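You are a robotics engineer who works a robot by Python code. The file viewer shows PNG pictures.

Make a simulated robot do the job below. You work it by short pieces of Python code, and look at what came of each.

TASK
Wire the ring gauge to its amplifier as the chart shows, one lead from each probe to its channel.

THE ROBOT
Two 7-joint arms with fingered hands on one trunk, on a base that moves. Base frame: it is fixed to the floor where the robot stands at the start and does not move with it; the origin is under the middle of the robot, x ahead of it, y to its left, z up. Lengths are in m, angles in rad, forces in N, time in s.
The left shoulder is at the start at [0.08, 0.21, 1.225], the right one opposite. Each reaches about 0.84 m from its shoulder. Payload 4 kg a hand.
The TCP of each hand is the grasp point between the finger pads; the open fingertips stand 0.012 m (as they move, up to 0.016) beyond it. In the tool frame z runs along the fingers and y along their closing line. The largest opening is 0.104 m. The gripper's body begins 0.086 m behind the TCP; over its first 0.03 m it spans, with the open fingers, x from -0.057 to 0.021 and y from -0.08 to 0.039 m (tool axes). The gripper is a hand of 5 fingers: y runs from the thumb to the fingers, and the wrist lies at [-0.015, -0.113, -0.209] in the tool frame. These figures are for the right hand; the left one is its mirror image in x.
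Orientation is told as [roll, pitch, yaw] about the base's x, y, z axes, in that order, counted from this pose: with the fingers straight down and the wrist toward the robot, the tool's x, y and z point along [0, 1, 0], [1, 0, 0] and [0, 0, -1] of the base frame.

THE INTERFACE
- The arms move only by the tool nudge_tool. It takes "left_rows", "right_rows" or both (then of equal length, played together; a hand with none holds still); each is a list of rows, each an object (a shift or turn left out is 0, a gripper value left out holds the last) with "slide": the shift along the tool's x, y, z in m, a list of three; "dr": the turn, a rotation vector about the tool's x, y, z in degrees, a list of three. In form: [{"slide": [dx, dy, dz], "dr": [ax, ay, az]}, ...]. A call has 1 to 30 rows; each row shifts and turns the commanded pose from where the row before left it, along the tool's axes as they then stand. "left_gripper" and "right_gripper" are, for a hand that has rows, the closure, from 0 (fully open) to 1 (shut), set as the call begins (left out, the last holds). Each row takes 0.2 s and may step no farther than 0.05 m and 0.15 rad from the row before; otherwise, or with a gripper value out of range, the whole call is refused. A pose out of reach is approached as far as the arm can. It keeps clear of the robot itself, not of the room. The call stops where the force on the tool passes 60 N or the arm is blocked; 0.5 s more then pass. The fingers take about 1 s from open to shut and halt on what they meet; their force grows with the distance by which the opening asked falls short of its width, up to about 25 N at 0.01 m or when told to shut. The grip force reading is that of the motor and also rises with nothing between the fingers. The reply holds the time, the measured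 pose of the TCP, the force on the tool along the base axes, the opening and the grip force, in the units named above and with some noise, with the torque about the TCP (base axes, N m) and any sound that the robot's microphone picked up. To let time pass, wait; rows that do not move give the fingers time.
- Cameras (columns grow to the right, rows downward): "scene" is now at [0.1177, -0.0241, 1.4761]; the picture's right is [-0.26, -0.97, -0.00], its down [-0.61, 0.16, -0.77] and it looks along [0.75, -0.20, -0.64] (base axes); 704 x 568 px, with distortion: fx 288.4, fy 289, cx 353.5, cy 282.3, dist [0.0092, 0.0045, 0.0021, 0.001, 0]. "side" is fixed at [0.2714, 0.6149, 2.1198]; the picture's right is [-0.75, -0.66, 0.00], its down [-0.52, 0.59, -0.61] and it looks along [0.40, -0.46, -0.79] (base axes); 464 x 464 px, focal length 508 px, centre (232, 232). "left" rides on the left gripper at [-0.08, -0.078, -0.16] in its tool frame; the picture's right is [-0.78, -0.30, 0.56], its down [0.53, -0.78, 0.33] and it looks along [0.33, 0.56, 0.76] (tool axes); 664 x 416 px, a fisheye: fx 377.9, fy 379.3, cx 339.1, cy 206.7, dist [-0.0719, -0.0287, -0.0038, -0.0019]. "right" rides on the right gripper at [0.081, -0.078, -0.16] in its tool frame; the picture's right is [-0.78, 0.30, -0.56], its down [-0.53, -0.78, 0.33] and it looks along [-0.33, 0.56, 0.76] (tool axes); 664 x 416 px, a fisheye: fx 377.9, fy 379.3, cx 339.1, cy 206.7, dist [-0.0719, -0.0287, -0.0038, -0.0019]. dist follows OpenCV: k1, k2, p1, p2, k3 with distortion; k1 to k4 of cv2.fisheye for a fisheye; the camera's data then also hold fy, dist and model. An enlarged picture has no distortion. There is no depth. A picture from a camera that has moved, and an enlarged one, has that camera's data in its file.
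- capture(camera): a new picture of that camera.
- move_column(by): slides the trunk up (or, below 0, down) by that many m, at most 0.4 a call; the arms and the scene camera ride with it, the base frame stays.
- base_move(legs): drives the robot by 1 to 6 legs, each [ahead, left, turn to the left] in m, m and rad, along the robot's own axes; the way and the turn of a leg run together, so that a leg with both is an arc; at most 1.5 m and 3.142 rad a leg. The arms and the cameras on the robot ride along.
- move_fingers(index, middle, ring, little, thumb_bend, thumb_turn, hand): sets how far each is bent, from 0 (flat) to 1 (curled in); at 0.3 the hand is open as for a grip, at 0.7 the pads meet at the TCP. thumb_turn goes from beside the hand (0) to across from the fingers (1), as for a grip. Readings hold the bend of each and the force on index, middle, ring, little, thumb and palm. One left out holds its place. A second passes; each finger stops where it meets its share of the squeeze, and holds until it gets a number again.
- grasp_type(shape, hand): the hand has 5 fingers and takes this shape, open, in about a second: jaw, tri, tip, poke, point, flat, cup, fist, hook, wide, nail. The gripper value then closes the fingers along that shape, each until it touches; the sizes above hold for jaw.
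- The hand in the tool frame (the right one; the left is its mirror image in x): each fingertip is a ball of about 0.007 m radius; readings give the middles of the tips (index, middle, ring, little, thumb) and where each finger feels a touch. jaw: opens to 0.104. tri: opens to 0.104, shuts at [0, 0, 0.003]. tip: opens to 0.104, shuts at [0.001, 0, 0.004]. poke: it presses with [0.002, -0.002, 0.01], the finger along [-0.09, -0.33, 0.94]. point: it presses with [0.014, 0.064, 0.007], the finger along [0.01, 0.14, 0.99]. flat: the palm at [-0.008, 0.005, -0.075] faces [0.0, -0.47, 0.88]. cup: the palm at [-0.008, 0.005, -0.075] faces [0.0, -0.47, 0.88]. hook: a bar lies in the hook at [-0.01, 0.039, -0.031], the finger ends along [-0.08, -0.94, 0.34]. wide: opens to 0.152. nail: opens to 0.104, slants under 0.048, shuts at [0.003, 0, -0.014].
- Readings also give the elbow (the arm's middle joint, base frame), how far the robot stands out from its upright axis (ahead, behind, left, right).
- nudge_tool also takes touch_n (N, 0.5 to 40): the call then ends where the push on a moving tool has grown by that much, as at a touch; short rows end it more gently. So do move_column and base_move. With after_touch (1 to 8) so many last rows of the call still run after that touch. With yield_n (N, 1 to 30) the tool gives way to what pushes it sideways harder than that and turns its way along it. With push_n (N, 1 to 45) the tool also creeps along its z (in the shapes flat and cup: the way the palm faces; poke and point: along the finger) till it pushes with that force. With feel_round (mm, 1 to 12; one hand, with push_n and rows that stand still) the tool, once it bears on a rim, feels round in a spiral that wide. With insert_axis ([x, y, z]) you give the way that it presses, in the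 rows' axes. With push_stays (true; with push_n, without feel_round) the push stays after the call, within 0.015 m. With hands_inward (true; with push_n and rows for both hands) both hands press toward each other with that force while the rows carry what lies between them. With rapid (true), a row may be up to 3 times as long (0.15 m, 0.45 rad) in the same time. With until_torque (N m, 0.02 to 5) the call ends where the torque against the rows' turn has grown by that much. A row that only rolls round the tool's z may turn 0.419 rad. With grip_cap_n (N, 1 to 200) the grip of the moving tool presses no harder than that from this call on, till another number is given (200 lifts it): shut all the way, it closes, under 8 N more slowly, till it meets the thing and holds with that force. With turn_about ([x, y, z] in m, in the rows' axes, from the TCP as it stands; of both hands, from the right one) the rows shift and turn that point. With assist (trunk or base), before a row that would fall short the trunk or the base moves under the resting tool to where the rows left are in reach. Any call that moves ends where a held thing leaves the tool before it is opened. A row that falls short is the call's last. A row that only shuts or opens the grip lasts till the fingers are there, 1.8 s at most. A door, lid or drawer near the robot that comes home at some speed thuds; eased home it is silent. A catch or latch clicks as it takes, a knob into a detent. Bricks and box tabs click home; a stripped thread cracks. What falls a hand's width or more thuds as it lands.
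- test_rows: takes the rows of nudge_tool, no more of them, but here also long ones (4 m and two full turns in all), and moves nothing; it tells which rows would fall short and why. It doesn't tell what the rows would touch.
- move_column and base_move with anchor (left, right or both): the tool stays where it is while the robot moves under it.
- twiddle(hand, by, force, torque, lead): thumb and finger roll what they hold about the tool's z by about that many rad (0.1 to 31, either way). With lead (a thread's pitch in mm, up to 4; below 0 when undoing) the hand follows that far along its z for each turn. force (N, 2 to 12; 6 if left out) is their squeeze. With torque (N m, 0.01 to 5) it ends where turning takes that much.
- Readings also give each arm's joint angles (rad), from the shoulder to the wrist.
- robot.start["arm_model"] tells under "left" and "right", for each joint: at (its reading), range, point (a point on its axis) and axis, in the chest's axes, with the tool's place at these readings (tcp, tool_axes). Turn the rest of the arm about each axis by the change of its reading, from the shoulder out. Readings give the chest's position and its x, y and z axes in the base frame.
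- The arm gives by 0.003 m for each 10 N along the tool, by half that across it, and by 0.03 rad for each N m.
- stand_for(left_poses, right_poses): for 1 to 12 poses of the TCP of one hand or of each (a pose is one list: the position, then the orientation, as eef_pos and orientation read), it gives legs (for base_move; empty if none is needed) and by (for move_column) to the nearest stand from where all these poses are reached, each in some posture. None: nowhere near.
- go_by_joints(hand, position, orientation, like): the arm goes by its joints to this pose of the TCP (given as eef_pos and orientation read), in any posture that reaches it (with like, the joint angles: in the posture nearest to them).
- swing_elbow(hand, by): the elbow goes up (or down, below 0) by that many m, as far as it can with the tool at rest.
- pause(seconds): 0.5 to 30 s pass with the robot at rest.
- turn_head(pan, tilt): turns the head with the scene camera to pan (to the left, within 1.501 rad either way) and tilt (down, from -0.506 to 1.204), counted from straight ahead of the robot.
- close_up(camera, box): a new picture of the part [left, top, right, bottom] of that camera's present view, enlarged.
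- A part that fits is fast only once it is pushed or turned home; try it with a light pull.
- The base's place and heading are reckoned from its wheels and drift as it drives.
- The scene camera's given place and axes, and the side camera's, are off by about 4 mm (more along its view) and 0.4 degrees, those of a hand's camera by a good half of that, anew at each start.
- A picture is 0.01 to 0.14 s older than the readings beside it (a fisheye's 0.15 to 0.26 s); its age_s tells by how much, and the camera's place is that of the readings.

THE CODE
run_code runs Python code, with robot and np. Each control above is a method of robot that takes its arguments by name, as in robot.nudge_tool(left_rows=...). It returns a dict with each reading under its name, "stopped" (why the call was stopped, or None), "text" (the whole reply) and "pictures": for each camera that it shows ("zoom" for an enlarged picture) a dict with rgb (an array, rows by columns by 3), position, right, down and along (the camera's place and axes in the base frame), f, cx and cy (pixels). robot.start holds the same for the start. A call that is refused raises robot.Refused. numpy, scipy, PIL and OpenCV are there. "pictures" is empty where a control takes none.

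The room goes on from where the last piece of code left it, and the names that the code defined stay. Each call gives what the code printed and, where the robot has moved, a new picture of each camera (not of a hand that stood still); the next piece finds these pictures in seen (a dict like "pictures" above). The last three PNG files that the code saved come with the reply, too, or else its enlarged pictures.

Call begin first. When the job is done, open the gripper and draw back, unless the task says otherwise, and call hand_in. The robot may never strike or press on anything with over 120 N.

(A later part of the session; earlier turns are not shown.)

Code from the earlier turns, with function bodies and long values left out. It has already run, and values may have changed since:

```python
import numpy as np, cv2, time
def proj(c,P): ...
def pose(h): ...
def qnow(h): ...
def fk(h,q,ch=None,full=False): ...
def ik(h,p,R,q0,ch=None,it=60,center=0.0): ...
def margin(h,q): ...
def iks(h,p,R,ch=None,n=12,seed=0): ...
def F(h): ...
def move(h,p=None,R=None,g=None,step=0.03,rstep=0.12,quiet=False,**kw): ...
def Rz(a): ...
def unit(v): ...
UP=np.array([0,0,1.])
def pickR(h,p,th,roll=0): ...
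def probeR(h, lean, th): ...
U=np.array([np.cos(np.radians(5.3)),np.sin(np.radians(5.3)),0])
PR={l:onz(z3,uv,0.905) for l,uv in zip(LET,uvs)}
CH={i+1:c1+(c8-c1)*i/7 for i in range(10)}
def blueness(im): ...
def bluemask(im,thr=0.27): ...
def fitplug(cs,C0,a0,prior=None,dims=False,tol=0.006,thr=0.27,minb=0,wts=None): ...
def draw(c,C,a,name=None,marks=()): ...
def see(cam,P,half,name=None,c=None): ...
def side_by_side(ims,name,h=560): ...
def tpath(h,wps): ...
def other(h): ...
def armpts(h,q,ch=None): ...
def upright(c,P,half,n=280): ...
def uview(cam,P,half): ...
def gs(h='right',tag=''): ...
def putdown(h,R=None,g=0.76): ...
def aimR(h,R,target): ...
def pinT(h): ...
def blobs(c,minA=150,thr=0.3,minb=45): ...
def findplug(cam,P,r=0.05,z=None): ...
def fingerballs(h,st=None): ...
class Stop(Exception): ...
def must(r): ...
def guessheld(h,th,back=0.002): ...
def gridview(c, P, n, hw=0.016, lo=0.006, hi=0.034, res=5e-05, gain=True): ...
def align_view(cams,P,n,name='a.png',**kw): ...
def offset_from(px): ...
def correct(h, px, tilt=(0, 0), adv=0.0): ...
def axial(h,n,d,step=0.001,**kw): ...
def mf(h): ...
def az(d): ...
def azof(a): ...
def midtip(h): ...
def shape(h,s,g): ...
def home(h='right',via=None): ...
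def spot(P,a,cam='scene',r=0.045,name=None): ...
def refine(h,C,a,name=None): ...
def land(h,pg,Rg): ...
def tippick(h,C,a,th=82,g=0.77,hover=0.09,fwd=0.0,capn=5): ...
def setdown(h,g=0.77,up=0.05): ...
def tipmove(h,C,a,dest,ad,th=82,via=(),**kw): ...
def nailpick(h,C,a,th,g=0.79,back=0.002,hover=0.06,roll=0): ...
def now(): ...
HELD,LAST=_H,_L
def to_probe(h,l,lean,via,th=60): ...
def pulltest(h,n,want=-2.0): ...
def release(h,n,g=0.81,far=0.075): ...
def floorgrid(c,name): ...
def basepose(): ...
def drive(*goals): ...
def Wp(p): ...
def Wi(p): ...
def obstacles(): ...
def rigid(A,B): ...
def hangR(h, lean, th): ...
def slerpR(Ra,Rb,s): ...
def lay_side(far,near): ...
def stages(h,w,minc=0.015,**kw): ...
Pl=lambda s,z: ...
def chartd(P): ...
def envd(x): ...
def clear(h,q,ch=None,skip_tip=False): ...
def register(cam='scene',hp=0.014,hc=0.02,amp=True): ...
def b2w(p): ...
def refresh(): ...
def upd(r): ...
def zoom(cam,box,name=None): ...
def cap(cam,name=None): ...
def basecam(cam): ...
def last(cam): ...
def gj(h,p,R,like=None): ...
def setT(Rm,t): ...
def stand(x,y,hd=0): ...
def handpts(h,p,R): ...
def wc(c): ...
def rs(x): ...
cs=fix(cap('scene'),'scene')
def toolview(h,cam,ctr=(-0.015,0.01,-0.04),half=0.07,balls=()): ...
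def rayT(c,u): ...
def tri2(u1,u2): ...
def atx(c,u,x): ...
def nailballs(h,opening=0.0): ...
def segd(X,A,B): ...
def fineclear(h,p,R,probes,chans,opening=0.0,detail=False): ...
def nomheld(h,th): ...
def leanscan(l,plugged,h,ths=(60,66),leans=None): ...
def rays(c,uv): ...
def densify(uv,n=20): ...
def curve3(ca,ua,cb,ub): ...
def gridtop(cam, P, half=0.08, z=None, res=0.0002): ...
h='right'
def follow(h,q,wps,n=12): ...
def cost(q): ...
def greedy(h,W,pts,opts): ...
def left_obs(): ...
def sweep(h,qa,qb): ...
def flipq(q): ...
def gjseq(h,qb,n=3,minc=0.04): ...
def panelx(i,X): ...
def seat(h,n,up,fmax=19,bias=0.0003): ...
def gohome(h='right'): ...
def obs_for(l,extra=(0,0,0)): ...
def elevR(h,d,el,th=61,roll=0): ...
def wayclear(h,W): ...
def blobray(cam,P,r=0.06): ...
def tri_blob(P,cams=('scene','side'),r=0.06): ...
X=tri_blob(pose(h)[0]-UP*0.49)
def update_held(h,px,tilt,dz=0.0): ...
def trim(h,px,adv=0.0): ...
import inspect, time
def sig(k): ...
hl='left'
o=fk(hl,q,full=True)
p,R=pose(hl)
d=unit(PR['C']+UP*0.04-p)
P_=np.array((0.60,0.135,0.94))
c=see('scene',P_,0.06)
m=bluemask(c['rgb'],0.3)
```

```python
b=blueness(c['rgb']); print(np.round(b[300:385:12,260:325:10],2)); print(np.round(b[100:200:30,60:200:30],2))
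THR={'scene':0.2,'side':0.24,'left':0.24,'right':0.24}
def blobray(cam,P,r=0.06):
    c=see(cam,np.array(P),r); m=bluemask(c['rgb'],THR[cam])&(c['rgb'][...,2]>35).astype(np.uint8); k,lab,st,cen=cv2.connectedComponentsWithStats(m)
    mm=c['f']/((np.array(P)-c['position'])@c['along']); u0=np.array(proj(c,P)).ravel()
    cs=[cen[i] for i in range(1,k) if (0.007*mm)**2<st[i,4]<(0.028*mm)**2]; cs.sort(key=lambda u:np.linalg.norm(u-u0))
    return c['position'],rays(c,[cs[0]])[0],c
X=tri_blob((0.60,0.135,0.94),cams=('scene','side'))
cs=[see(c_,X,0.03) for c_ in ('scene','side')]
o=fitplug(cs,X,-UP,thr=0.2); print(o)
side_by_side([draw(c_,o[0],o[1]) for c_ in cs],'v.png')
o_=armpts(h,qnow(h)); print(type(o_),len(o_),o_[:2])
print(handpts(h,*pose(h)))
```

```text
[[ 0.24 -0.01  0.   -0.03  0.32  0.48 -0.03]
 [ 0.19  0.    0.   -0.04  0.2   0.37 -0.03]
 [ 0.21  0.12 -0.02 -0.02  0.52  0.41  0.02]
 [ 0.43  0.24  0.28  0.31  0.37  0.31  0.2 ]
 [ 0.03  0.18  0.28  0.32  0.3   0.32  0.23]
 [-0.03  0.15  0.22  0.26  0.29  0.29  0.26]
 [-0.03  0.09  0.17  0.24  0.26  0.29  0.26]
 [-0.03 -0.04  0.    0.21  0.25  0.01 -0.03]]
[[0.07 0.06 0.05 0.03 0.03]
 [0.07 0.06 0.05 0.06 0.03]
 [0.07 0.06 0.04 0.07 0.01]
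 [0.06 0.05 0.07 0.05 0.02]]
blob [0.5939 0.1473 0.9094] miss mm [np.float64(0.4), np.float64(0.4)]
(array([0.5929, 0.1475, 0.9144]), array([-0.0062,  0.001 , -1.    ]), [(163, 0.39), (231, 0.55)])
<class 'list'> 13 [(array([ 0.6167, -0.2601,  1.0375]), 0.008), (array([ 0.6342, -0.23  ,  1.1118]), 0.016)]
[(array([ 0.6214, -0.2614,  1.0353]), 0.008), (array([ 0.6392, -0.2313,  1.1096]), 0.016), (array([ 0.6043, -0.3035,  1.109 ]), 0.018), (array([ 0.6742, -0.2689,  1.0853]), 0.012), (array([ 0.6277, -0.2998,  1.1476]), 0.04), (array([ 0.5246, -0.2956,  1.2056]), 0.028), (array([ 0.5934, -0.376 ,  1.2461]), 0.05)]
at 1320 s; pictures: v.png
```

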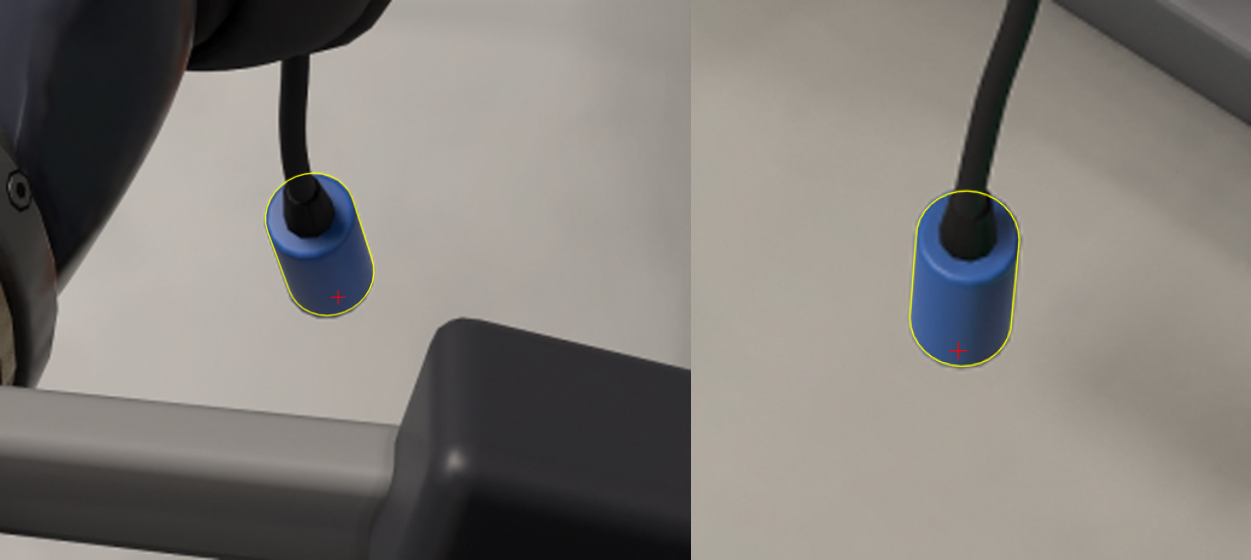

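```python
Xc,ac=o[0].copy(),unit(o[1])
CTL=np.array([0.0045,-0.001,-0.0135])
def armgap(qr,ql):
    A=armpts('right',qr); B=armpts('left',ql)
    return round(min(np.linalg.norm(a-b)-ra-rb for a,ra in A[1:] for b,rb in B[1:]),3)
HELD[h]=nomheld(h,60); print(HELD[h])
def chpose(k,roll,d,th=60):
    R=aimR(h,pickR(h,U,th,roll),U); return CH[k]-U*d-R@pinT(h),R
def trackq(h,q,wps,n=14):
    p0,R0=fk(h,q); mm=9; out=[]
    for p1,R1 in wps:
        for t in np.linspace(0,1,n+1)[1:]:
            q,e=ik(h,p0+(p1-p0)*t,slerpR(R0,R1,t),q,center=0.2,it=25)
            if e>0.002: return None,e
            mm=min(mm,margin(h,q))
        out.append(np.round(q,2)); p0,R0=p1,R1
    return out,round(mm,2)
for lean in (190,210,230,250):
    Rg=probeR(h,lean,60); pg=Xc-Rg@CTL
    print('lean',lean)
    for s in iks(h,pg,Rg,n=24):
        if margin(h,s)<0.15: continue
        p1,R1=chpose(1,50,0.05)
        o_,mm=trackq(h,s,[(pg+UP*0.08,Rg),(p1+UP*0.06-U*0.04,R1),(p1,R1)])
        print(np.round(s,2),'elbow',np.round(fk(h,s,full=True)[2][3],2),'gap',armgap(s,qnow(hl)),clear(h,s,skip_tip=True),'->',None if o_ is None else o_[-1],mm)
```

```text
(array([ 0.0049, -0.001 , -0.0112]), array([0.866, 0.   , 0.5  ]))
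lean 190
[-0.82 -0.14 -0.12  1.51 -0.54 -0.25 -0.68] elbow [ 0.3  -0.25  1.07] gap 0.082 (0.044, 'ring', 1) -> [ 0.12  1.27 -2.09  1.42  0.8  -0.89 -2.61] 0.03
[-0.4  -0.16 -0.47  1.51 -0.35 -0.22 -0.94] elbow [ 0.28 -0.23  1.07] gap 0.082 (0.044, 'ring', 1) -> [ 0.12  1.27 -2.09  1.42  0.8  -0.89 -2.61] 0.04
[ 0.13 -0.25 -0.84  1.51  0.15 -0.2  -1.59] elbow [ 0.25 -0.21  1.08] gap 0.082 (0.044, 'ring', 1) -> [ 0.12  1.27 -2.09  1.42  0.8  -0.89 -2.61] 0.05
[ 0.29 -0.3  -0.92  1.51  0.38 -0.22 -1.9 ] elbow [ 0.24 -0.19  1.08] gap 0.082 (0.044, 'ring', 1) -> [ 0.12  1.27 -2.09  1.42  0.8  -0.89 -2.61] 0.05
[ 0.71 -0.55 -0.99  1.51 -2.3   0.41  0.43] elbow [ 0.19 -0.11  1.11] gap 0.082 (0.044, 'ring', 1) -> [ 0.17  1.16 -1.97  1.42 -2.42  0.97  0.43] 0.03
[ 0.65  0.44 -2.15  1.51 -0.88 -0.59  0.24] elbow [ 0.44 -0.28  1.1 ] gap 0.082 (0.044, 'ring', 1) -> [ 0.11  1.27 -2.09  1.42  0.8  -0.89 -2.61] 0.39
[-0.87 -0.14 -0.08  1.51  2.59  0.25  2.49] elbow [ 0.3  -0.25  1.07] gap 0.082 (0.044, 'ring', 1) -> None 0.006858832687521811
lean 210
[-0.05 -0.15 -0.53  1.5  -2.09  0.58  0.6 ] elbow [ 0.28 -0.21  1.07] gap 0.087 (0.038, 'ring', 1) -> [ 0.17  1.16 -1.97  1.42 -2.42  0.97  0.43] 0.1
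[ 0.31 -0.2  -0.79  1.5  -2.12  0.65  0.53] elbow [ 0.26 -0.19  1.07] gap 0.087 (0.038, 'ring', 1) -> [ 0.17  1.16 -1.97  1.42 -2.42  0.97  0.43] 0.21
[-1.02 -0.13  0.29  1.5   1.08 -0.47 -2.41] elbow [ 0.3  -0.24  1.07] gap 0.087 (0.038, 'ring', 1) -> [ 0.12  1.27 -2.09  1.42  0.8  -0.89 -2.61] 0.04
[-0.03 -0.15 -0.54  1.5   1.05 -0.59 -2.54] elbow [ 0.27 -0.21  1.07] gap 0.087 (0.038, 'ring', 1) -> [ 0.12  1.27 -2.09  1.42  0.8  -0.89 -2.61] 0.05
[ 0.93  0.43 -2.12  1.5   0.62 -0.13 -1.49] elbow [ 0.41 -0.31  1.09] gap 0.087 (0.038, 'ring', 1) -> [ 0.11  1.27 -2.09  1.42  0.8  -0.89 -2.61] 0.4
[ 0.72  0.59 -2.14  1.5  -0.7  -0.14  0.04] elbow [ 0.47 -0.31  1.12] gap 0.087 (0.038, 'ring', 1) -> [ 0.11  1.27 -2.09  1.42  0.8  -0.89 -2.61] 0.08
[ 1.09  0.33 -2.15  1.5  -2.18  0.22  1.18] elbow [ 0.38 -0.29  1.08] gap 0.087 (0.038, 'ring', 1) -> [ 0.17  1.16 -1.97  1.42 -2.42  0.97  0.43] 0.35
lean 230
[ 0.36  0.01 -0.84  1.38 -1.93  1.    0.38] elbow [ 0.32 -0.21  1.06] gap 0.095 (0.002, 'ring', 4) -> [ 0.17  1.16 -1.97  1.42 -2.42  0.97  0.43] 0.44
[-0.13  0.01 -0.34  1.38 -1.94  1.01  0.38] elbow [ 0.32 -0.2   1.06] gap 0.095 (0.002, 'ring', 4) -> [ 0.17  1.16 -1.97  1.42 -2.42  0.97  0.43] 0.32
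[-0.87  0.01  0.41  1.38 -1.95  1.02  0.38] elbow [ 0.32 -0.2   1.06] gap 0.095 (0.002, 'ring', 4) -> [ 0.17  1.16 -1.97  1.42 -2.42  0.98  0.42] 0.06
[ 0.88  0.32 -1.74  1.38 -1.6   0.7   0.46] elbow [ 0.39 -0.28  1.08] gap 0.095 (0.002, 'ring', 4) -> [ 0.17  1.16 -1.97  1.42 -2.42  0.97  0.43] 0.45
[ 1.26 -0.1  -1.61  1.38 -2.04  1.1   0.33] elbow [ 0.31 -0.18  1.06] gap 0.095 (0.002, 'ring', 4) -> None 0.009926211044469196
[ 0.46  0.92 -2.19  1.38  0.26  0.24 -0.67] elbow [ 0.56 -0.3   1.19] gap 0.095 (0.002, 'ring', 4) -> [ 0.17  1.16 -1.97  1.42 -2.42  0.97  0.43] 0.03
[ 0.92  0.23 -1.67  1.38  1.43 -0.8  -2.69] elbow [ 0.37 -0.26  1.07] gap 0.095 (0.002, 'ring', 4) -> [ 0.11  1.27 -2.09  1.42  0.8  -0.89 -2.61] 0.34
[-0.09  0.01 -0.39  1.38  1.2  -1.01 -2.76] elbow [ 0.32 -0.2   1.06] gap 0.095 (0.002, 'ring', 4) -> [ 0.11  1.27 -2.09  1.42  0.8  -0.89 -2.61] 0.17
[-1.    0.01  0.54  1.38  1.19 -1.02 -2.77] elbow [ 0.32 -0.2   1.06] gap 0.095 (0.002, 'ring', 4) -> [ 0.11  1.27 -2.09  1.42  0.8  -0.89 -2.61] 0.04
[-1.21  1.1   2.39  1.38 -0.16 -1.6   2.55] elbow [0.4  0.07 1.24] gap -0.04 (0.002, 'ring', 4) -> [-1.44  1.1   1.9   1.42 -0.83 -0.84  1.62] 0.16
lean 250
[ 0.48  0.51 -1.45  1.16 -1.35  1.01  0.23] elbow [ 0.46 -0.27  1.1 ] gap 0.106 (-0.004, 'ring', 4) -> [ 0.17  1.16 -1.97  1.42 -2.42  0.97  0.43] 0.45
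[ 0.36  0.35 -1.07  1.16 -1.62  1.18  0.25] elbow [ 0.42 -0.24  1.08] gap 0.106 (-0.004, 'ring', 4) -> [ 0.17  1.16 -1.97  1.42 -2.42  0.97  0.43] 0.45
[ 0.01  0.24 -0.52  1.16 -1.83  1.32  0.23] elbow [ 0.39 -0.2   1.07] gap 0.106 (-0.004, 'ring', 4) -> [ 0.17  1.16 -1.97  1.42 -2.42  0.97  0.43] 0.45
[-0.45  0.22  0.09  1.16 -1.98  1.42  0.19] elbow [ 0.37 -0.17  1.07] gap 0.106 (-0.004, 'ring', 4) -> [ 0.17  1.16 -1.97  1.42 -2.42  0.97  0.43] 0.42
[ 0.38  0.91 -2.01  1.16 -0.48  0.68 -0.1 ] elbow [ 0.56 -0.28  1.19] gap 0.106 (-0.004, 'ring', 4) -> [ 0.17  1.16 -1.97  1.42 -2.42  0.97  0.43] 0.45
[-0.81  0.25  0.58  1.16 -2.11  1.5   0.15] elbow [ 0.36 -0.14  1.07] gap 0.106 (-0.004, 'ring', 4) -> [ 0.17  1.16 -1.97  1.42 -2.42  0.97  0.43] 0.38
[-1.12  0.96  2.07  1.16 -0.25 -1.79  2.62] elbow [0.41 0.05 1.2 ] gap -0.032 (-0.004, 'ring', 4) -> [-1.44  1.1   1.9   1.42 -0.83 -0.84  1.62] 0.22
at 1320 s; pictures: none, as the robot has not moved
```

```python
print(qnow(h))
Rg=probeR(h,212,60); pg=Xc-Rg@CTL
P0=np.array([0.56,-0.12,1.06])
qb,e=ik(h,P0,Rg,np.array([0.6,0.2,-1.0,1.7,-2.12,0.65,0.53]),center=0.2); print(qb,e)
print(sweep(h,qnow(h),qb)[1:])
W=[(np.array([0.52,0.05,1.0]),Rg),(pg-Rg[:,2]*0.06,Rg),(pg,Rg)]
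o_,mm=trackq(h,qb,W); print(o_,mm,[armgap(q_,qnow(hl)) for q_ in o_],[clear(h,q_,skip_tip=True) for q_ in o_])
qa=qnow(h); print([armgap(qa+(qb-qa)*t,qnow(hl)) for t in np.linspace(0,1,7)]); print([np.round(fk(h,qa+(qb-qa)*t)[0],2) for t in np.linspace(0,1,7)])
```

```text
[ 1.702  0.768 -1.415  1.845  1.381 -1.557 -0.897]
[-0.0359 -0.3909  0.612   2.1249 -1.727   1.7594  0.4994] 3.4013915140555765e-07
((0.132, 'amp', 0), np.float64(0.167))
[array([-0.43, -0.61, -0.01,  2.08, -2.05,  0.79,  0.61]), array([-0.51, -0.3 , -0.13,  1.73, -2.14,  0.59,  0.71]), array([-0.54, -0.12, -0.09,  1.49, -2.04,  0.57,  0.63])] 0.38 [np.float64(0.061), np.float64(0.069), np.float64(0.09)] [(0.138, 'ring', 1), (0.066, 'ring', 1), (0.035, 'ring', 1)]
[np.float64(0.305), np.float64(0.272), np.float64(0.238), np.float64(0.213), np.float64(0.204), np.float64(0.192), np.float64(0.171)]
[array([ 0.62, -0.26,  1.04]), array([ 0.8 , -0.29,  1.14]), array([ 0.84, -0.35,  1.28]), array([ 0.78, -0.36,  1.37]), array([ 0.73, -0.27,  1.38]), array([ 0.69, -0.14,  1.26]), array([ 0.56, -0.12,  1.06])]
at 1320 s; pictures: none, as the robot has not moved
```

```python
P0=np.array([0.60,-0.20,1.08])
for s in iks(h,P0,Rg,n=40):
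    if s[5]>0 and margin(h,s)>0.1:
        o_,mm=trackq(h,s,W); print(np.round(s,2),np.round(fk(h,s,full=True)[2][3],2),sweep(h,qnow(h),s)[1:],None if o_ is None else o_[-1],mm)
```

```text
[-0.96 -0.7   1.38  1.92 -1.3   1.51  0.53] [ 0.22 -0.35  1.14] ((0.118, 'amp', 0), np.float64(0.205)) [-0.58 -0.12 -0.06  1.49 -2.04  0.57  0.63] 0.42
[ 1.69  1.63 -2.34  1.92 -0.12  0.8  -0.3 ] [ 0.31 -0.49  1.39] ((0.134, 'amp', 0), np.float64(0.249)) None 0.004507341980394246
[ 0.25  1.73  2.45  1.92  1.53  1.84 -1.39] [ 0.63 -0.23  1.43] ((0.102, 'cab', 9), np.float64(0.244)) None 0.0037026325459306175
at 1320 s; pictures: none, as the robot has not moved
```

```python
p1,R1=chpose(1,52,0.05); p2,R2=chpose(1,52,-0.012)
W=[(np.array([0.55,-0.12,1.06]),probeR(h,225,55)),(np.array([0.52,0.05,1.0]),Rg),(pg-Rg[:,2]*0.06,Rg),(pg,Rg)]
W2=[(pg+UP*0.08,Rg),(p1+UP*0.06-U*0.06,R1),(p1,R1),(p2,R2)]
print(tpath(h,W+W2))
o_,mm=trackq(h,qnow(h),W+W2); print(o_,mm)
```

```text
right hand would fall short: row 2, 3 (row 2: joint 3 at its end (1 is at the shoulder); short by 0.063 m and 0.07 rad; another posture of the arm reaches the last pose; with assist the robot looks for a place from which the rows are in reach)
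None 0.0029208336853485685
at 1320 s; pictures: scene, side
```

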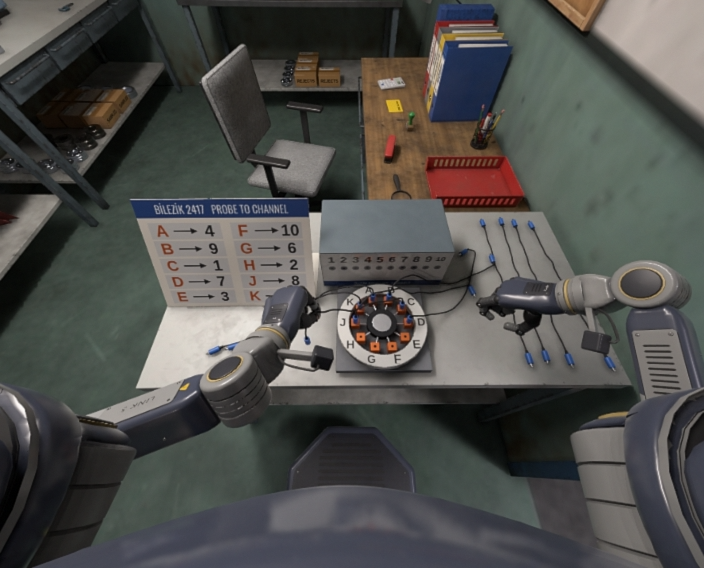

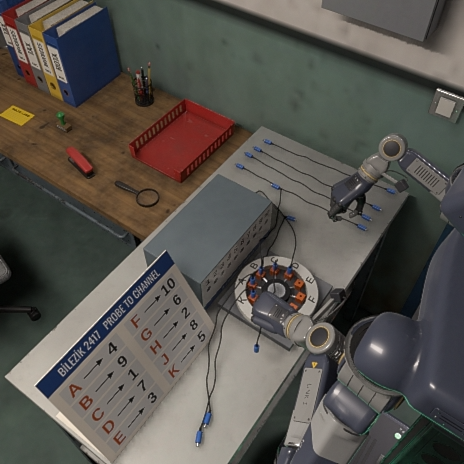

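```python
def seggap(q,h,segs):
    A=armpts(h,q); return round(min(float(segd(np.array([a]),s0,s1)[0])-ra for a,ra in A for s0,s1 in segs),3)
segs=[(PR['C']+UP*0.05,pose(hl)[0]),(pose(hl)[0],Xc)]
def sweep2(h,qs,segs,n=12):
    out=[]
    for qa,qb in zip(qs[:-1],qs[1:]):
        Q=[qa+(qb-qa)*t for t in np.linspace(0,1,n+1)]
        out.append((min(clear(h,q_) for q_ in Q),min(armgap(q_,qnow('left')) if h=='right' else armgap(qnow('right'),q_) for q_ in Q),min(seggap(q_,h,segs) for q_ in Q) if segs else None))
    return out
P1=np.array([0.53,0.0,1.0])
qb,e=ik(h,P1,Rg,np.array([0.9,0.2,-1.8,1.7,-2.0,0.45,0.8]),center=0.0); print(qb,e,fk(h,qb,full=True)[2][3])
print(sweep2(h,[qnow(h),qb],segs)); qa=qnow(h); print([np.round(fk(h,qa+(qb-qa)*t)[0],2) for t in np.linspace(0,1,7)])
qm,e=ik(h,P1,Rg,np.array([0.9,0.2,-1.8,1.7,1.0,-0.45,-2.2]),center=0.0); print(qm,e)
print(sweep2(h,[qnow(h),qm],segs)); print([np.round(fk(h,qa+(qm-qa)*t)[0],2) for t in np.linspace(0,1,7)])
```

```text
[ 1.8375  0.8398 -2.5356  2.0713 -1.6182  0.5238  0.7103] 0.020106549382097515 [ 0.2821 -0.4227  1.1751]
[((0.091, 'amp', 0), np.float64(0.1), 0.053)]
[array([ 0.62, -0.26,  1.04]), array([ 0.68, -0.31,  1.  ]), array([ 0.73, -0.34,  1.02]), array([ 0.77, -0.29,  1.07]), array([ 0.76, -0.18,  1.1 ]), array([ 0.67, -0.06,  1.07]), array([ 0.54, -0.  ,  1.  ])]
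[ 1.8375  0.8398 -2.5356  2.0709  1.5234 -0.5238 -2.4314] 0.020132714481849143
[((0.084, 'ring', 0), np.float64(0.1), 0.09)]
[array([ 0.62, -0.26,  1.04]), array([ 0.62, -0.22,  1.02]), array([ 0.62, -0.17,  1.01]), array([ 0.61, -0.13,  1.  ]), array([ 0.59, -0.08,  0.99]), array([ 0.57, -0.04,  1.  ]), array([ 0.54, -0.  ,  1.  ])]
at 1320 s; pictures: none, as the robot has not moved
```

```python
ppre=pg-Rg[:,2]*0.065+UP*0.01
T=[s for s in iks(h,ppre,Rg,n=40) if margin(h,s)>0.15]
for s in T: print(np.round(s,2),np.round(fk(h,s,full=True)[2][3],2),sweep2(h,[qnow(h),s],segs))
```

```text
[-1.06 -0.33  0.25  1.78  0.93 -0.47 -2.18] [ 0.28 -0.3   1.09] [((0.077, 'ring', 2), np.float64(-0.016), -0.002)]
[-0.81 -0.32  0.07  1.78 -2.19  0.53  0.86] [ 0.26 -0.28  1.08] [((0.073, 'amp', 0), np.float64(-0.001), 0.018)]
[ 0.15 -0.41 -0.55  1.78 -2.22  0.81  0.54] [ 0.2  -0.2   1.09] [((0.074, 'amp', 0), np.float64(0.03), 0.007)]
[-0.31 -0.34 -0.27  1.78  0.95 -0.66 -2.45] [ 0.23 -0.24  1.09] [((0.077, 'ring', 2), np.float64(0.016), -0.001)]
[ 0.78  0.79 -2.38  1.78 -0.8  -0.34  0.26] [ 0.5  -0.35  1.16] [((0.05, 'amp', 3), np.float64(0.064), 0.004)]
[ 1.13  0.58 -2.4   1.78  0.03 -0.2  -0.86] [ 0.41 -0.35  1.12] [((0.024, 'ring', 0), np.float64(0.064), 0.004)]
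at 1320 s; pictures: none, as the robot has not moved
```

```python
RNG=np.array(robot.start['arm_model']['right']['range'])
def viasearch(h,qa,qb,segs,n=150,sd=0.35,seed=0):
    rg=np.random.default_rng(seed); Ao=armpts(other(h),qnow(other(h)))[1:]; Po=np.array([a for a,r in Ao]); ro=np.array([r for a,r in Ao])
    def cl(q):
        A=armpts(h,q); Pa=np.array([a for a,r in A]); ra=np.array([r for a,r in A])
        d=(np.linalg.norm(Pa[:,None]-Po[None],axis=2)-ra[:,None]-ro[None]).min()
        for s0,s1 in segs: d=min(d,(segd(Pa,s0,s1)-ra).min()+0.02)
        d=min(d,min(envd(a)[0]-r for a,r in A))
        return d
    def sc(v): return min(cl(a+(b-a)*t) for a,b in ((qa,v),(v,qb)) for t in np.linspace(0.1,0.95,7))
    best=(qa+qb)/2; bs=sc(best)
    for i in range(n):
        v=np.clip(best+rg.normal(0,sd*(1-0.7*i/n),7),RNG[:,0]+0.15,RNG[:,1]-0.15); s=sc(v)
        if s>bs+0.001: best,bs=v,s
        if bs>0.07: break
    return best,bs
qt,e=ik(h,ppre,Rg,np.array([1.0,-0.1,-1.4,1.78,-2.2,0.7,0.7]),center=0.0); print(qt,e,fk(h,qt,full=True)[2][3])
t0=time.time()
for qq in (qt,T[2]):
    v,s=viasearch(h,qnow(h),qq,segs,n=80); print(v,s,time.time()-t0,sweep2(h,[qnow(h),v,qq],segs),fk(h,v)[0])
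```

```text
[ 0.6411 -0.5916 -0.7449  1.7797 -2.3137  1.0376  0.3031] 1.4063870818894466e-05 [ 0.177  -0.1108  1.122 ]
[ 0.76    0.1781  1.3479  2.3787 -1.0108 -1.4088  0.0043] 0.051813430469402344 4.283205509185791 [((0.073, 'wall', 3), np.float64(0.2), 0.21), ((0.06, 'ring', 0), np.float64(0.064), 0.008)] [ 0.0652 -0.3766  1.1794]
[ 1.7175 -0.2386 -0.273   2.1381 -0.0383 -0.1807 -0.2405] 0.035711026414563085 7.55817174911499 [((0.079, 'wall', 0), np.float64(0.162), 0.21), ((0.077, 'ring', 2), np.float64(0.064), -0.001)] [ 0.4352 -0.6101  1.1939]
at 1320 s; pictures: none, as the robot has not moved
```

```python
ppre=pg-Rg[:,2]*0.10+UP*0.0
print(ppre)
T=[s for s in iks(h,ppre,Rg,n=40) if margin(h,s)>0.1]
qa=qnow(h)
for s in T: print(np.round(s,2),np.round(fk(h,s,full=True)[2][3],2),sweep2(h,[qa,s],segs),sweep2(h,[qm,s],segs))
```

```text
[0.5308 0.1098 0.9616]
[-1.11 -0.44  0.22  1.87  0.86 -0.39 -2.08] [ 0.28 -0.33  1.1 ] [((0.077, 'ring', 0), np.float64(-0.009), 0.021)] [((0.077, 'ring', 0), np.float64(-0.042), 0.033)]
[-0.31 -0.45 -0.26  1.87 -2.18  0.66  0.65] [ 0.2  -0.26  1.1 ] [((0.067, 'amp', 0), np.float64(0.009), 0.015)] [((0.077, 'ring', 0), np.float64(-0.035), 0.025)]
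[-0.72 -0.43 -0.01  1.87 -2.2   0.52  0.83] [ 0.24 -0.3   1.1 ] [((0.07, 'amp', 0), np.float64(-0.011), 0.005)] [((0.077, 'ring', 0), np.float64(-0.032), 0.024)]
[ 0.05 -0.51 -0.44  1.87 -2.19  0.81  0.5 ] [ 0.17 -0.21  1.11] [((0.072, 'amp', 0), np.float64(0.027), 0.021)] [((0.077, 'ring', 0), np.float64(-0.016), 0.026)]
[-0.47 -0.43 -0.16  1.87  0.96 -0.61 -2.42] [ 0.22 -0.27  1.1 ] [((0.077, 'ring', 0), np.float64(-0.008), 0.01)] [((0.077, 'ring', 0), np.float64(-0.028), 0.028)]
at 1320 s; pictures: none, as the robot has not moved
```

```python
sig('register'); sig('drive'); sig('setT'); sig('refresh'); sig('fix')
print(pose(hl)[0], PR['H'], CH[1])
r=robot.base_move(legs=[[-0.07,0,0]],anchor='left',touch_n=4); upd(r); print(r['stopped'], basepose(), pose(hl)[0], F(hl), qnow(hl))
register()
print(PR['H'], CH[1])
```

```text
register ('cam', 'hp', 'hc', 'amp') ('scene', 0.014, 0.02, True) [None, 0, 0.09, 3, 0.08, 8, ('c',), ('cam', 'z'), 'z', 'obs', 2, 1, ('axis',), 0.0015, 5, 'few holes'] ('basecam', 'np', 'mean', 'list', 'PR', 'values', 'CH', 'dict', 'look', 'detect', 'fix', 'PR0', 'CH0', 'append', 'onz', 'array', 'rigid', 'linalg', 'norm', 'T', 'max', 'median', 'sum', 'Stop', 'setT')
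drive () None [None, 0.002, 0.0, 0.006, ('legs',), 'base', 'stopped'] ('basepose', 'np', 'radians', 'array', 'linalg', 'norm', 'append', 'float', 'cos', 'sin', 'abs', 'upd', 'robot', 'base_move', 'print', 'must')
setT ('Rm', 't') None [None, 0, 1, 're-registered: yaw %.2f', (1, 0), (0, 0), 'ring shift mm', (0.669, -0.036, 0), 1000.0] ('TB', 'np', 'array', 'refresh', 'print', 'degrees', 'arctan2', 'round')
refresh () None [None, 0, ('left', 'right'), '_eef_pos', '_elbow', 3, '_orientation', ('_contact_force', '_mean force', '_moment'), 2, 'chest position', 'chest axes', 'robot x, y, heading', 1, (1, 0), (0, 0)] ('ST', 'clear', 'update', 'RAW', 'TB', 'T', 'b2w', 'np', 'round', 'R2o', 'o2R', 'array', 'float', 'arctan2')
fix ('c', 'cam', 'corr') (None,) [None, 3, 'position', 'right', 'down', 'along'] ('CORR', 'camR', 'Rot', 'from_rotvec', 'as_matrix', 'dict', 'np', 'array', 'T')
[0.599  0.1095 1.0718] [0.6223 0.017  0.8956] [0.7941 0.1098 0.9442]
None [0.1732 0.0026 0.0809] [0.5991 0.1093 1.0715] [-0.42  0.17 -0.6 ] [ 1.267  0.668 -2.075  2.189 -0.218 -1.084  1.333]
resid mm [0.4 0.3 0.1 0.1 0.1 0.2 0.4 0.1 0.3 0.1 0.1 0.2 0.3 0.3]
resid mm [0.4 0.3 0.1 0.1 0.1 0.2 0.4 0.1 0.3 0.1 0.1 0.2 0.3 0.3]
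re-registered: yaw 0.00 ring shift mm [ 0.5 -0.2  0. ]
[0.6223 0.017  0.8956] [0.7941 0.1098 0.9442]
at 1324 s; pictures: scene, right, side, 1766_zoom.png, 1767_zoom.png, 1768_zoom.png
```

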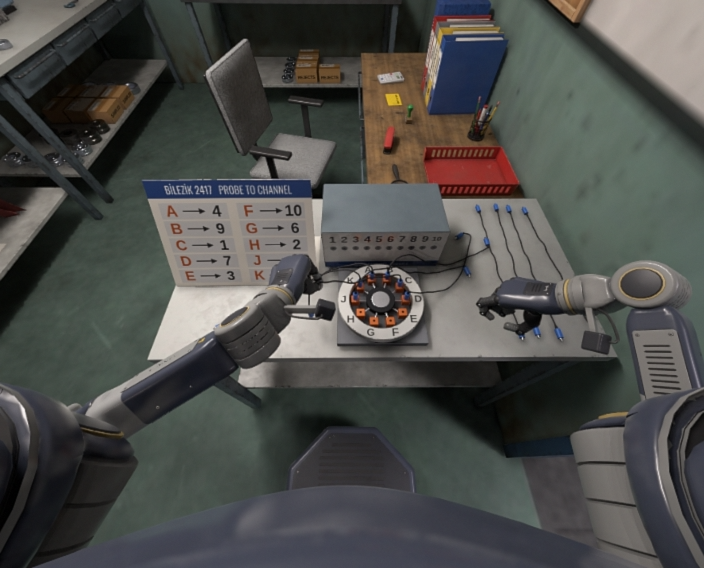

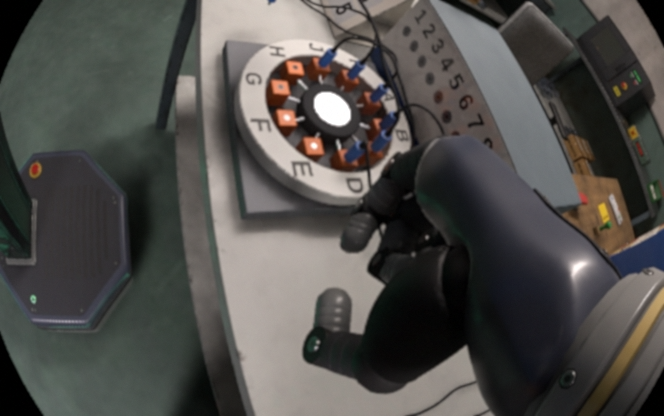

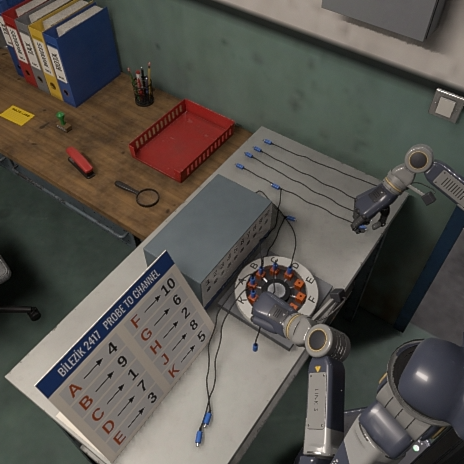

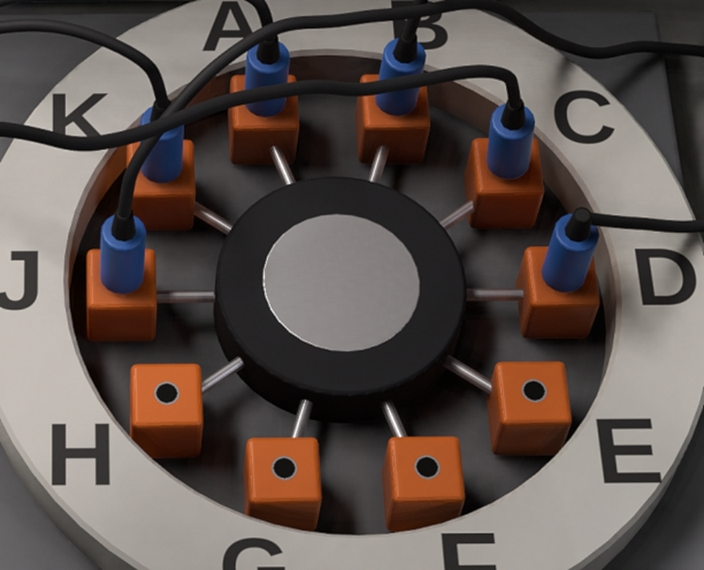

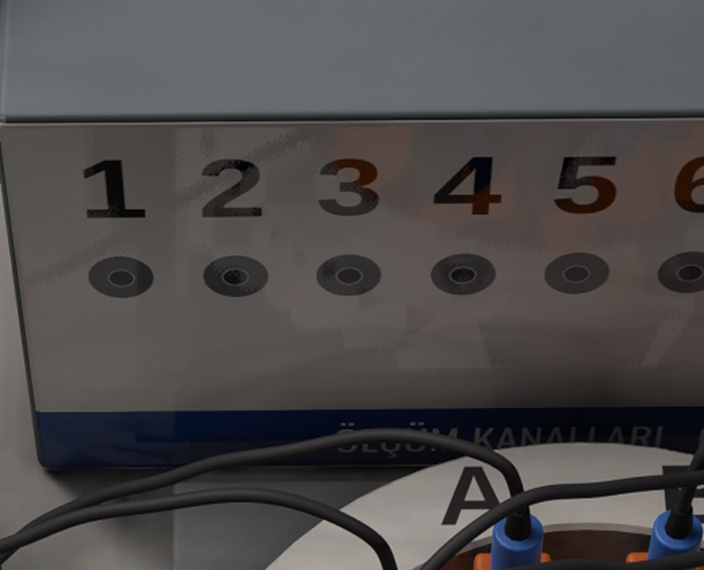

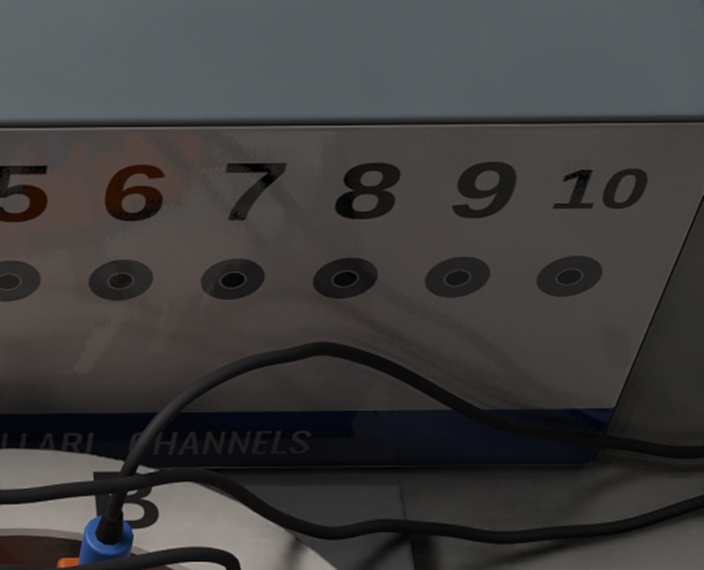

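```python
p,R=pose(hl); Rl3=Rz(np.radians(-40))@R
print(follow(hl,qnow(hl),[(p,Rl3)]))
move(hl,p+np.array([0.002,-0.004,0.003]),Rl3,rstep=0.05,touch_n=2.5)
upd(robot.pause(seconds=2)); print(mf(hl))
basecam('side'); basecam('scene')
X=tri_blob((0.60,0.135,0.92),cams=('scene','side'))
```

```text
(array([ 1.1352,  0.8187, -2.0558,  2.1785, -0.1954, -1.1081,  1.5029]), 0.38, (0.208, 'amp', 2))
left at [0.6003 0.1064 1.0731] err mm 1.7 deg 0.2 F [ 0.14 -0.49 -0.6 ] stop: None
[-0.15 -0.04 -0.23]
blob [0.5968 0.1437 0.913 ] miss mm [np.float64(0.2), np.float64(0.2)]
at 1335 s; pictures: scene, left, side, 1776_zoom.png, 1779_zoom.png
```

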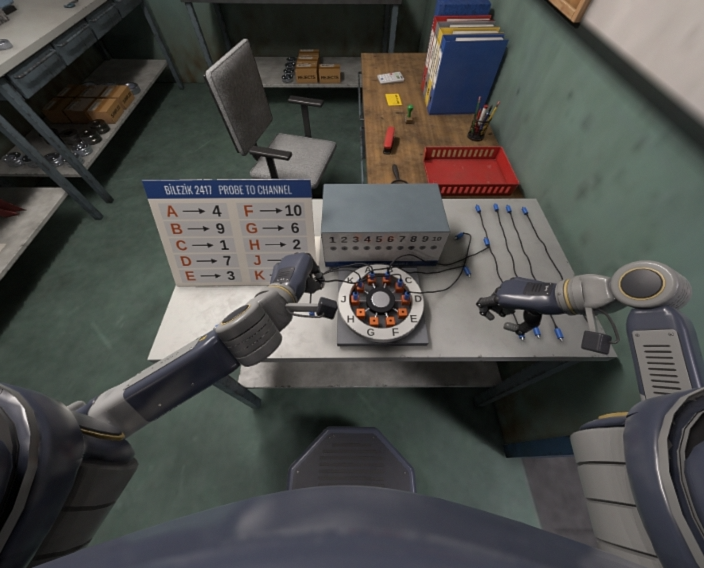

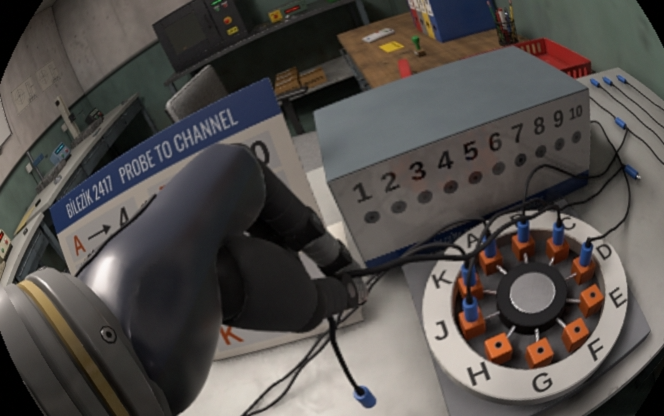

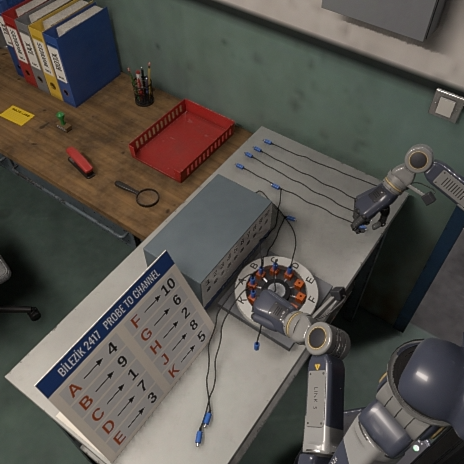

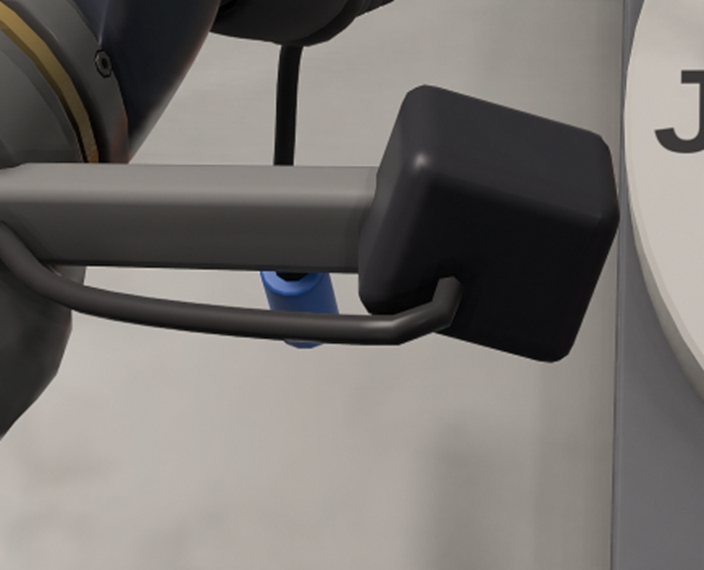

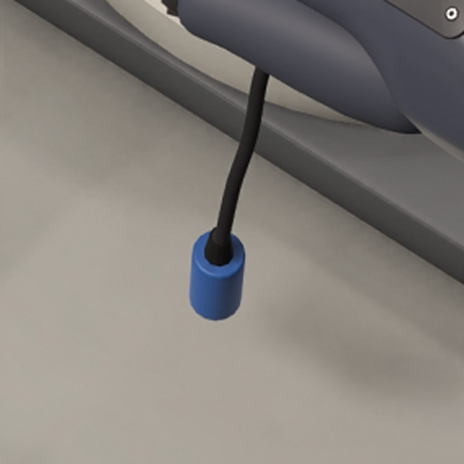

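```python
print(Rz(-40))
p,R=pose(hl); Rl3=Rz(-40)@R
print(follow(hl,qnow(hl),[(p,Rl3)]))
move(hl,p,Rl3,rstep=0.05,touch_n=2.5)
upd(robot.pause(seconds=2)); print(mf(hl))
X=tri_blob((0.62,0.135,0.92),cams=('scene','side'))
```

```text
[[ 0.766   0.6428  0.    ]
 [-0.6428  0.766  -0.    ]
 [-0.      0.      1.    ]]
(array([ 1.0432,  1.4565, -2.1054,  1.9405,  0.6445, -0.1019,  1.0124]), 0.38, (0.172, 'amp', 2))
left at [0.602  0.1059 1.0745] err mm 2.3 deg 0.3 F [ 0.41 -0.07 -0.3 ] stop: None
[ 0.41 -0.64 -0.51]
Traceback (most recent call last):
  File "code225", line 6, in <module>
    X=tri_blob((0.62,0.135,0.92),cams=('scene','side'))
  File "code191", line 9, in tri_blob
    basecam(cam); o,d,c=blobray(cam,P,r); M=np.eye(3)-np.outer(d,d); A+=M; b+=M@o; L.append((o,M))
                        ~~~~~~~^^^^^^^^^
  File "code214", line 7, in blobray
    return c['position'],rays(c,[cs[0]])[0],c
                                 ~~^^^
IndexError: list index out of range
at 1342 s; pictures: scene, left, side, 1785_zoom.png, 1788_zoom.png
```

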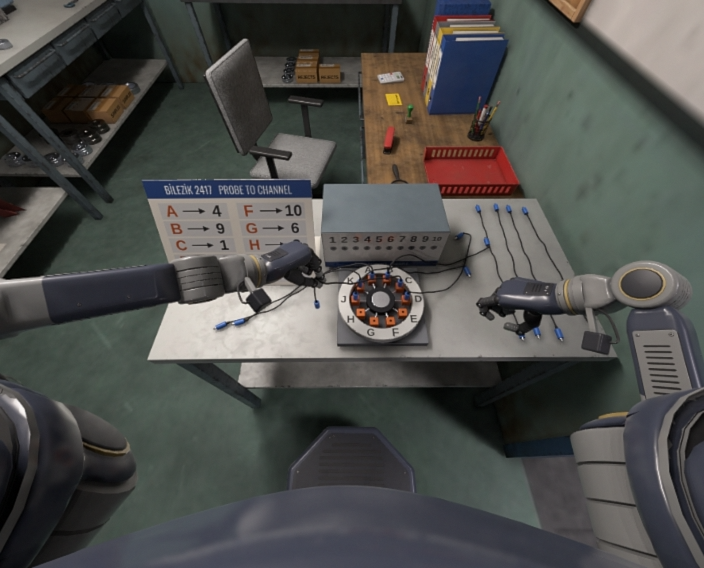

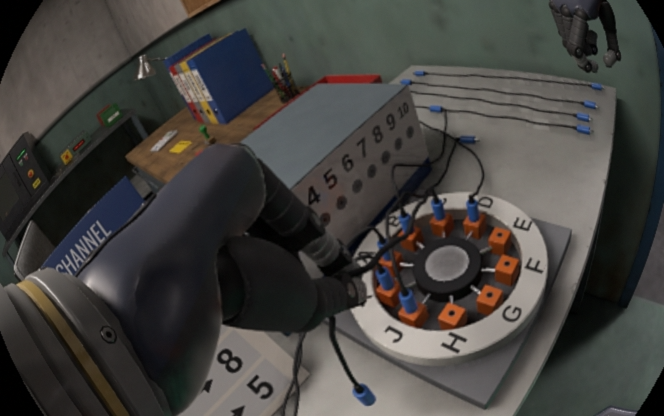

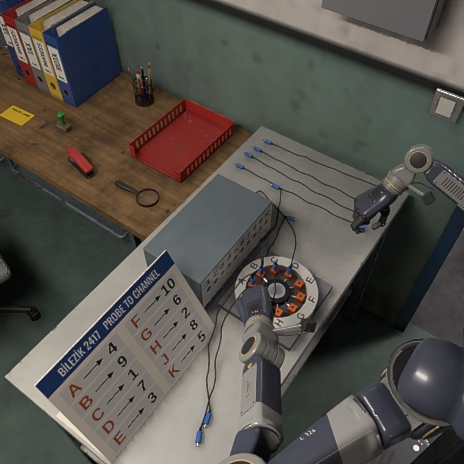

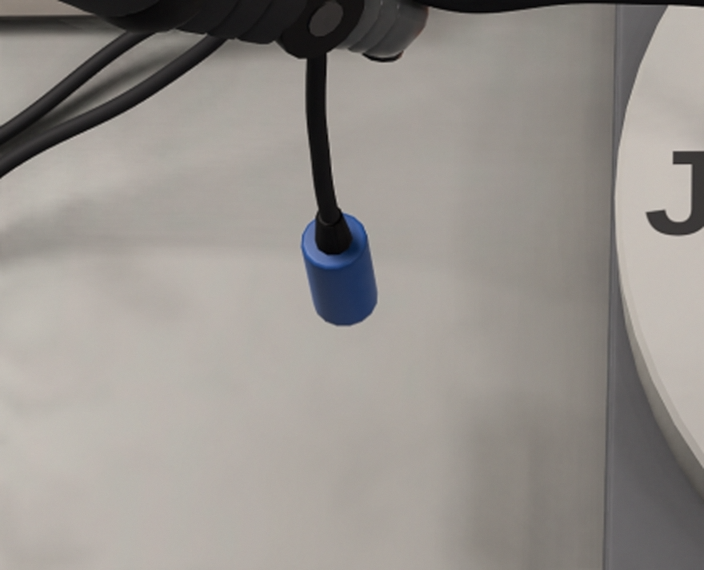

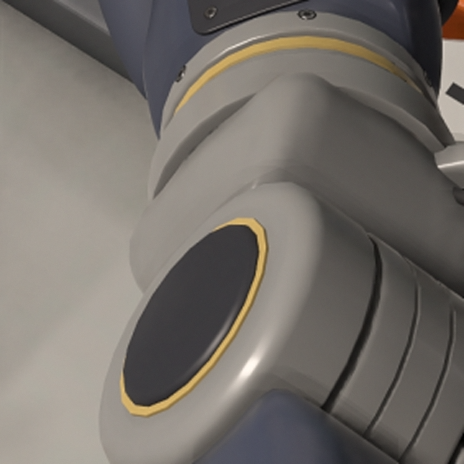

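```python
Xc=tri_blob((0.625,0.135,0.92),cams=('scene','left'))
Rg=probeR(h,205,60); pg=Xc-Rg@CTL; ppre=pg-Rg[:,2]*0.085
segs=[(PR['C']+UP*0.05,pose(hl)[0]),(pose(hl)[0],Xc)]
p1,R1=chpose(1,52,0.05); p2,R2=chpose(1,52,-0.012)
W2=[(pg,Rg),(pg+UP*0.08,Rg),(p1+UP*0.06-U*0.06,R1),(p1,R1),(p2,R2)]
T=[s for s in iks(h,ppre,Rg,n=40) if margin(h,s)>0.1]
qa=qnow(h)
for s in T:
    o_,mm=trackq(h,s,W2); print(np.round(s,2),np.round(fk(h,s,full=True)[2][3],2),sweep2(h,[qa,s],segs),None if o_ is None else o_[-1],mm)
print(fineclear(h,pg,Rg,'ABCDJK',[],0.02))
```

```text
blob [0.6289 0.1352 0.9039] miss mm [np.float64(0.0), np.float64(0.0)]
[-0.91 -0.15  0.33  1.62 -2.15  0.57  0.84] [ 0.23 -0.25  1.07] [((0.06, 'ring', 0), np.float64(0.002), 0.005)] [ 0.04  1.15 -1.76  0.89 -2.1   0.79 -0.12] 0.1
[-0.97 -0.16  0.38  1.62  0.99 -0.56 -2.3 ] [ 0.23 -0.25  1.07] [((0.06, 'ring', 0), np.float64(-0.007), 0.009)] None 0.002452167151839051
[-0.3  -0.15 -0.18  1.62 -2.16  0.65  0.75] [ 0.21 -0.23  1.07] [((0.06, 'ring', 0), np.float64(0.023), 0.011)] [ 0.04  1.15 -1.76  0.89 -2.1   0.79 -0.12] 0.27
[ 0.37 -0.21 -0.72  1.62 -2.2   0.75  0.64] [ 0.19 -0.19  1.07] [((0.06, 'ring', 0), np.float64(0.049), 0.01)] [ 0.04  1.15 -1.76  0.89 -2.1   0.79 -0.12] 0.49
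[-0.02 -0.16 -0.42  1.62  0.97 -0.68 -2.43] [ 0.2  -0.21  1.07] [((0.06, 'ring', 0), np.float64(0.048), -0.003)] None 0.002452167151838439
[ 1.04  0.51 -2.12  1.62  0.59 -0.2  -1.39] [ 0.34 -0.34  1.11] [((0.028, 'ring', 0), np.float64(0.092), 0.011)] None 0.0024521671518461484
[ 1.21  0.39 -2.14  1.62 -2.27  0.29  1.32] [ 0.31 -0.32  1.09] [((0.06, 'ring', 0), np.float64(0.073), 0.003)] [ 0.04  1.15 -1.76  0.89 -2.1   0.79 -0.12] 0.47
[ 0.78  0.75 -2.18  1.62 -0.65 -0.21  0.15] [ 0.42 -0.35  1.15] [((0.047, 'ring', 0), np.float64(0.092), -0.002)] None 0.0024521671518384553
[-1.57 -0.24  0.83  1.62 -2.15  0.44  1.01] [ 0.26 -0.28  1.08] [((0.06, 'ring', 0), np.float64(0.02), -0.004)] [ 0.04  1.15 -1.76  0.89 -2.1   0.79 -0.12] 0.08
[ 0.52  1.   -2.32  1.62  2.15  0.46 -2.32] [ 0.5  -0.32  1.21] [((0.06, 'ring', 0), np.float64(0.065), 0.012)] None 0.002452167151835466
(0.0212, 'ring', 4)
at 1342 s; pictures: 1792_zoom.png, 1795_zoom.png
```

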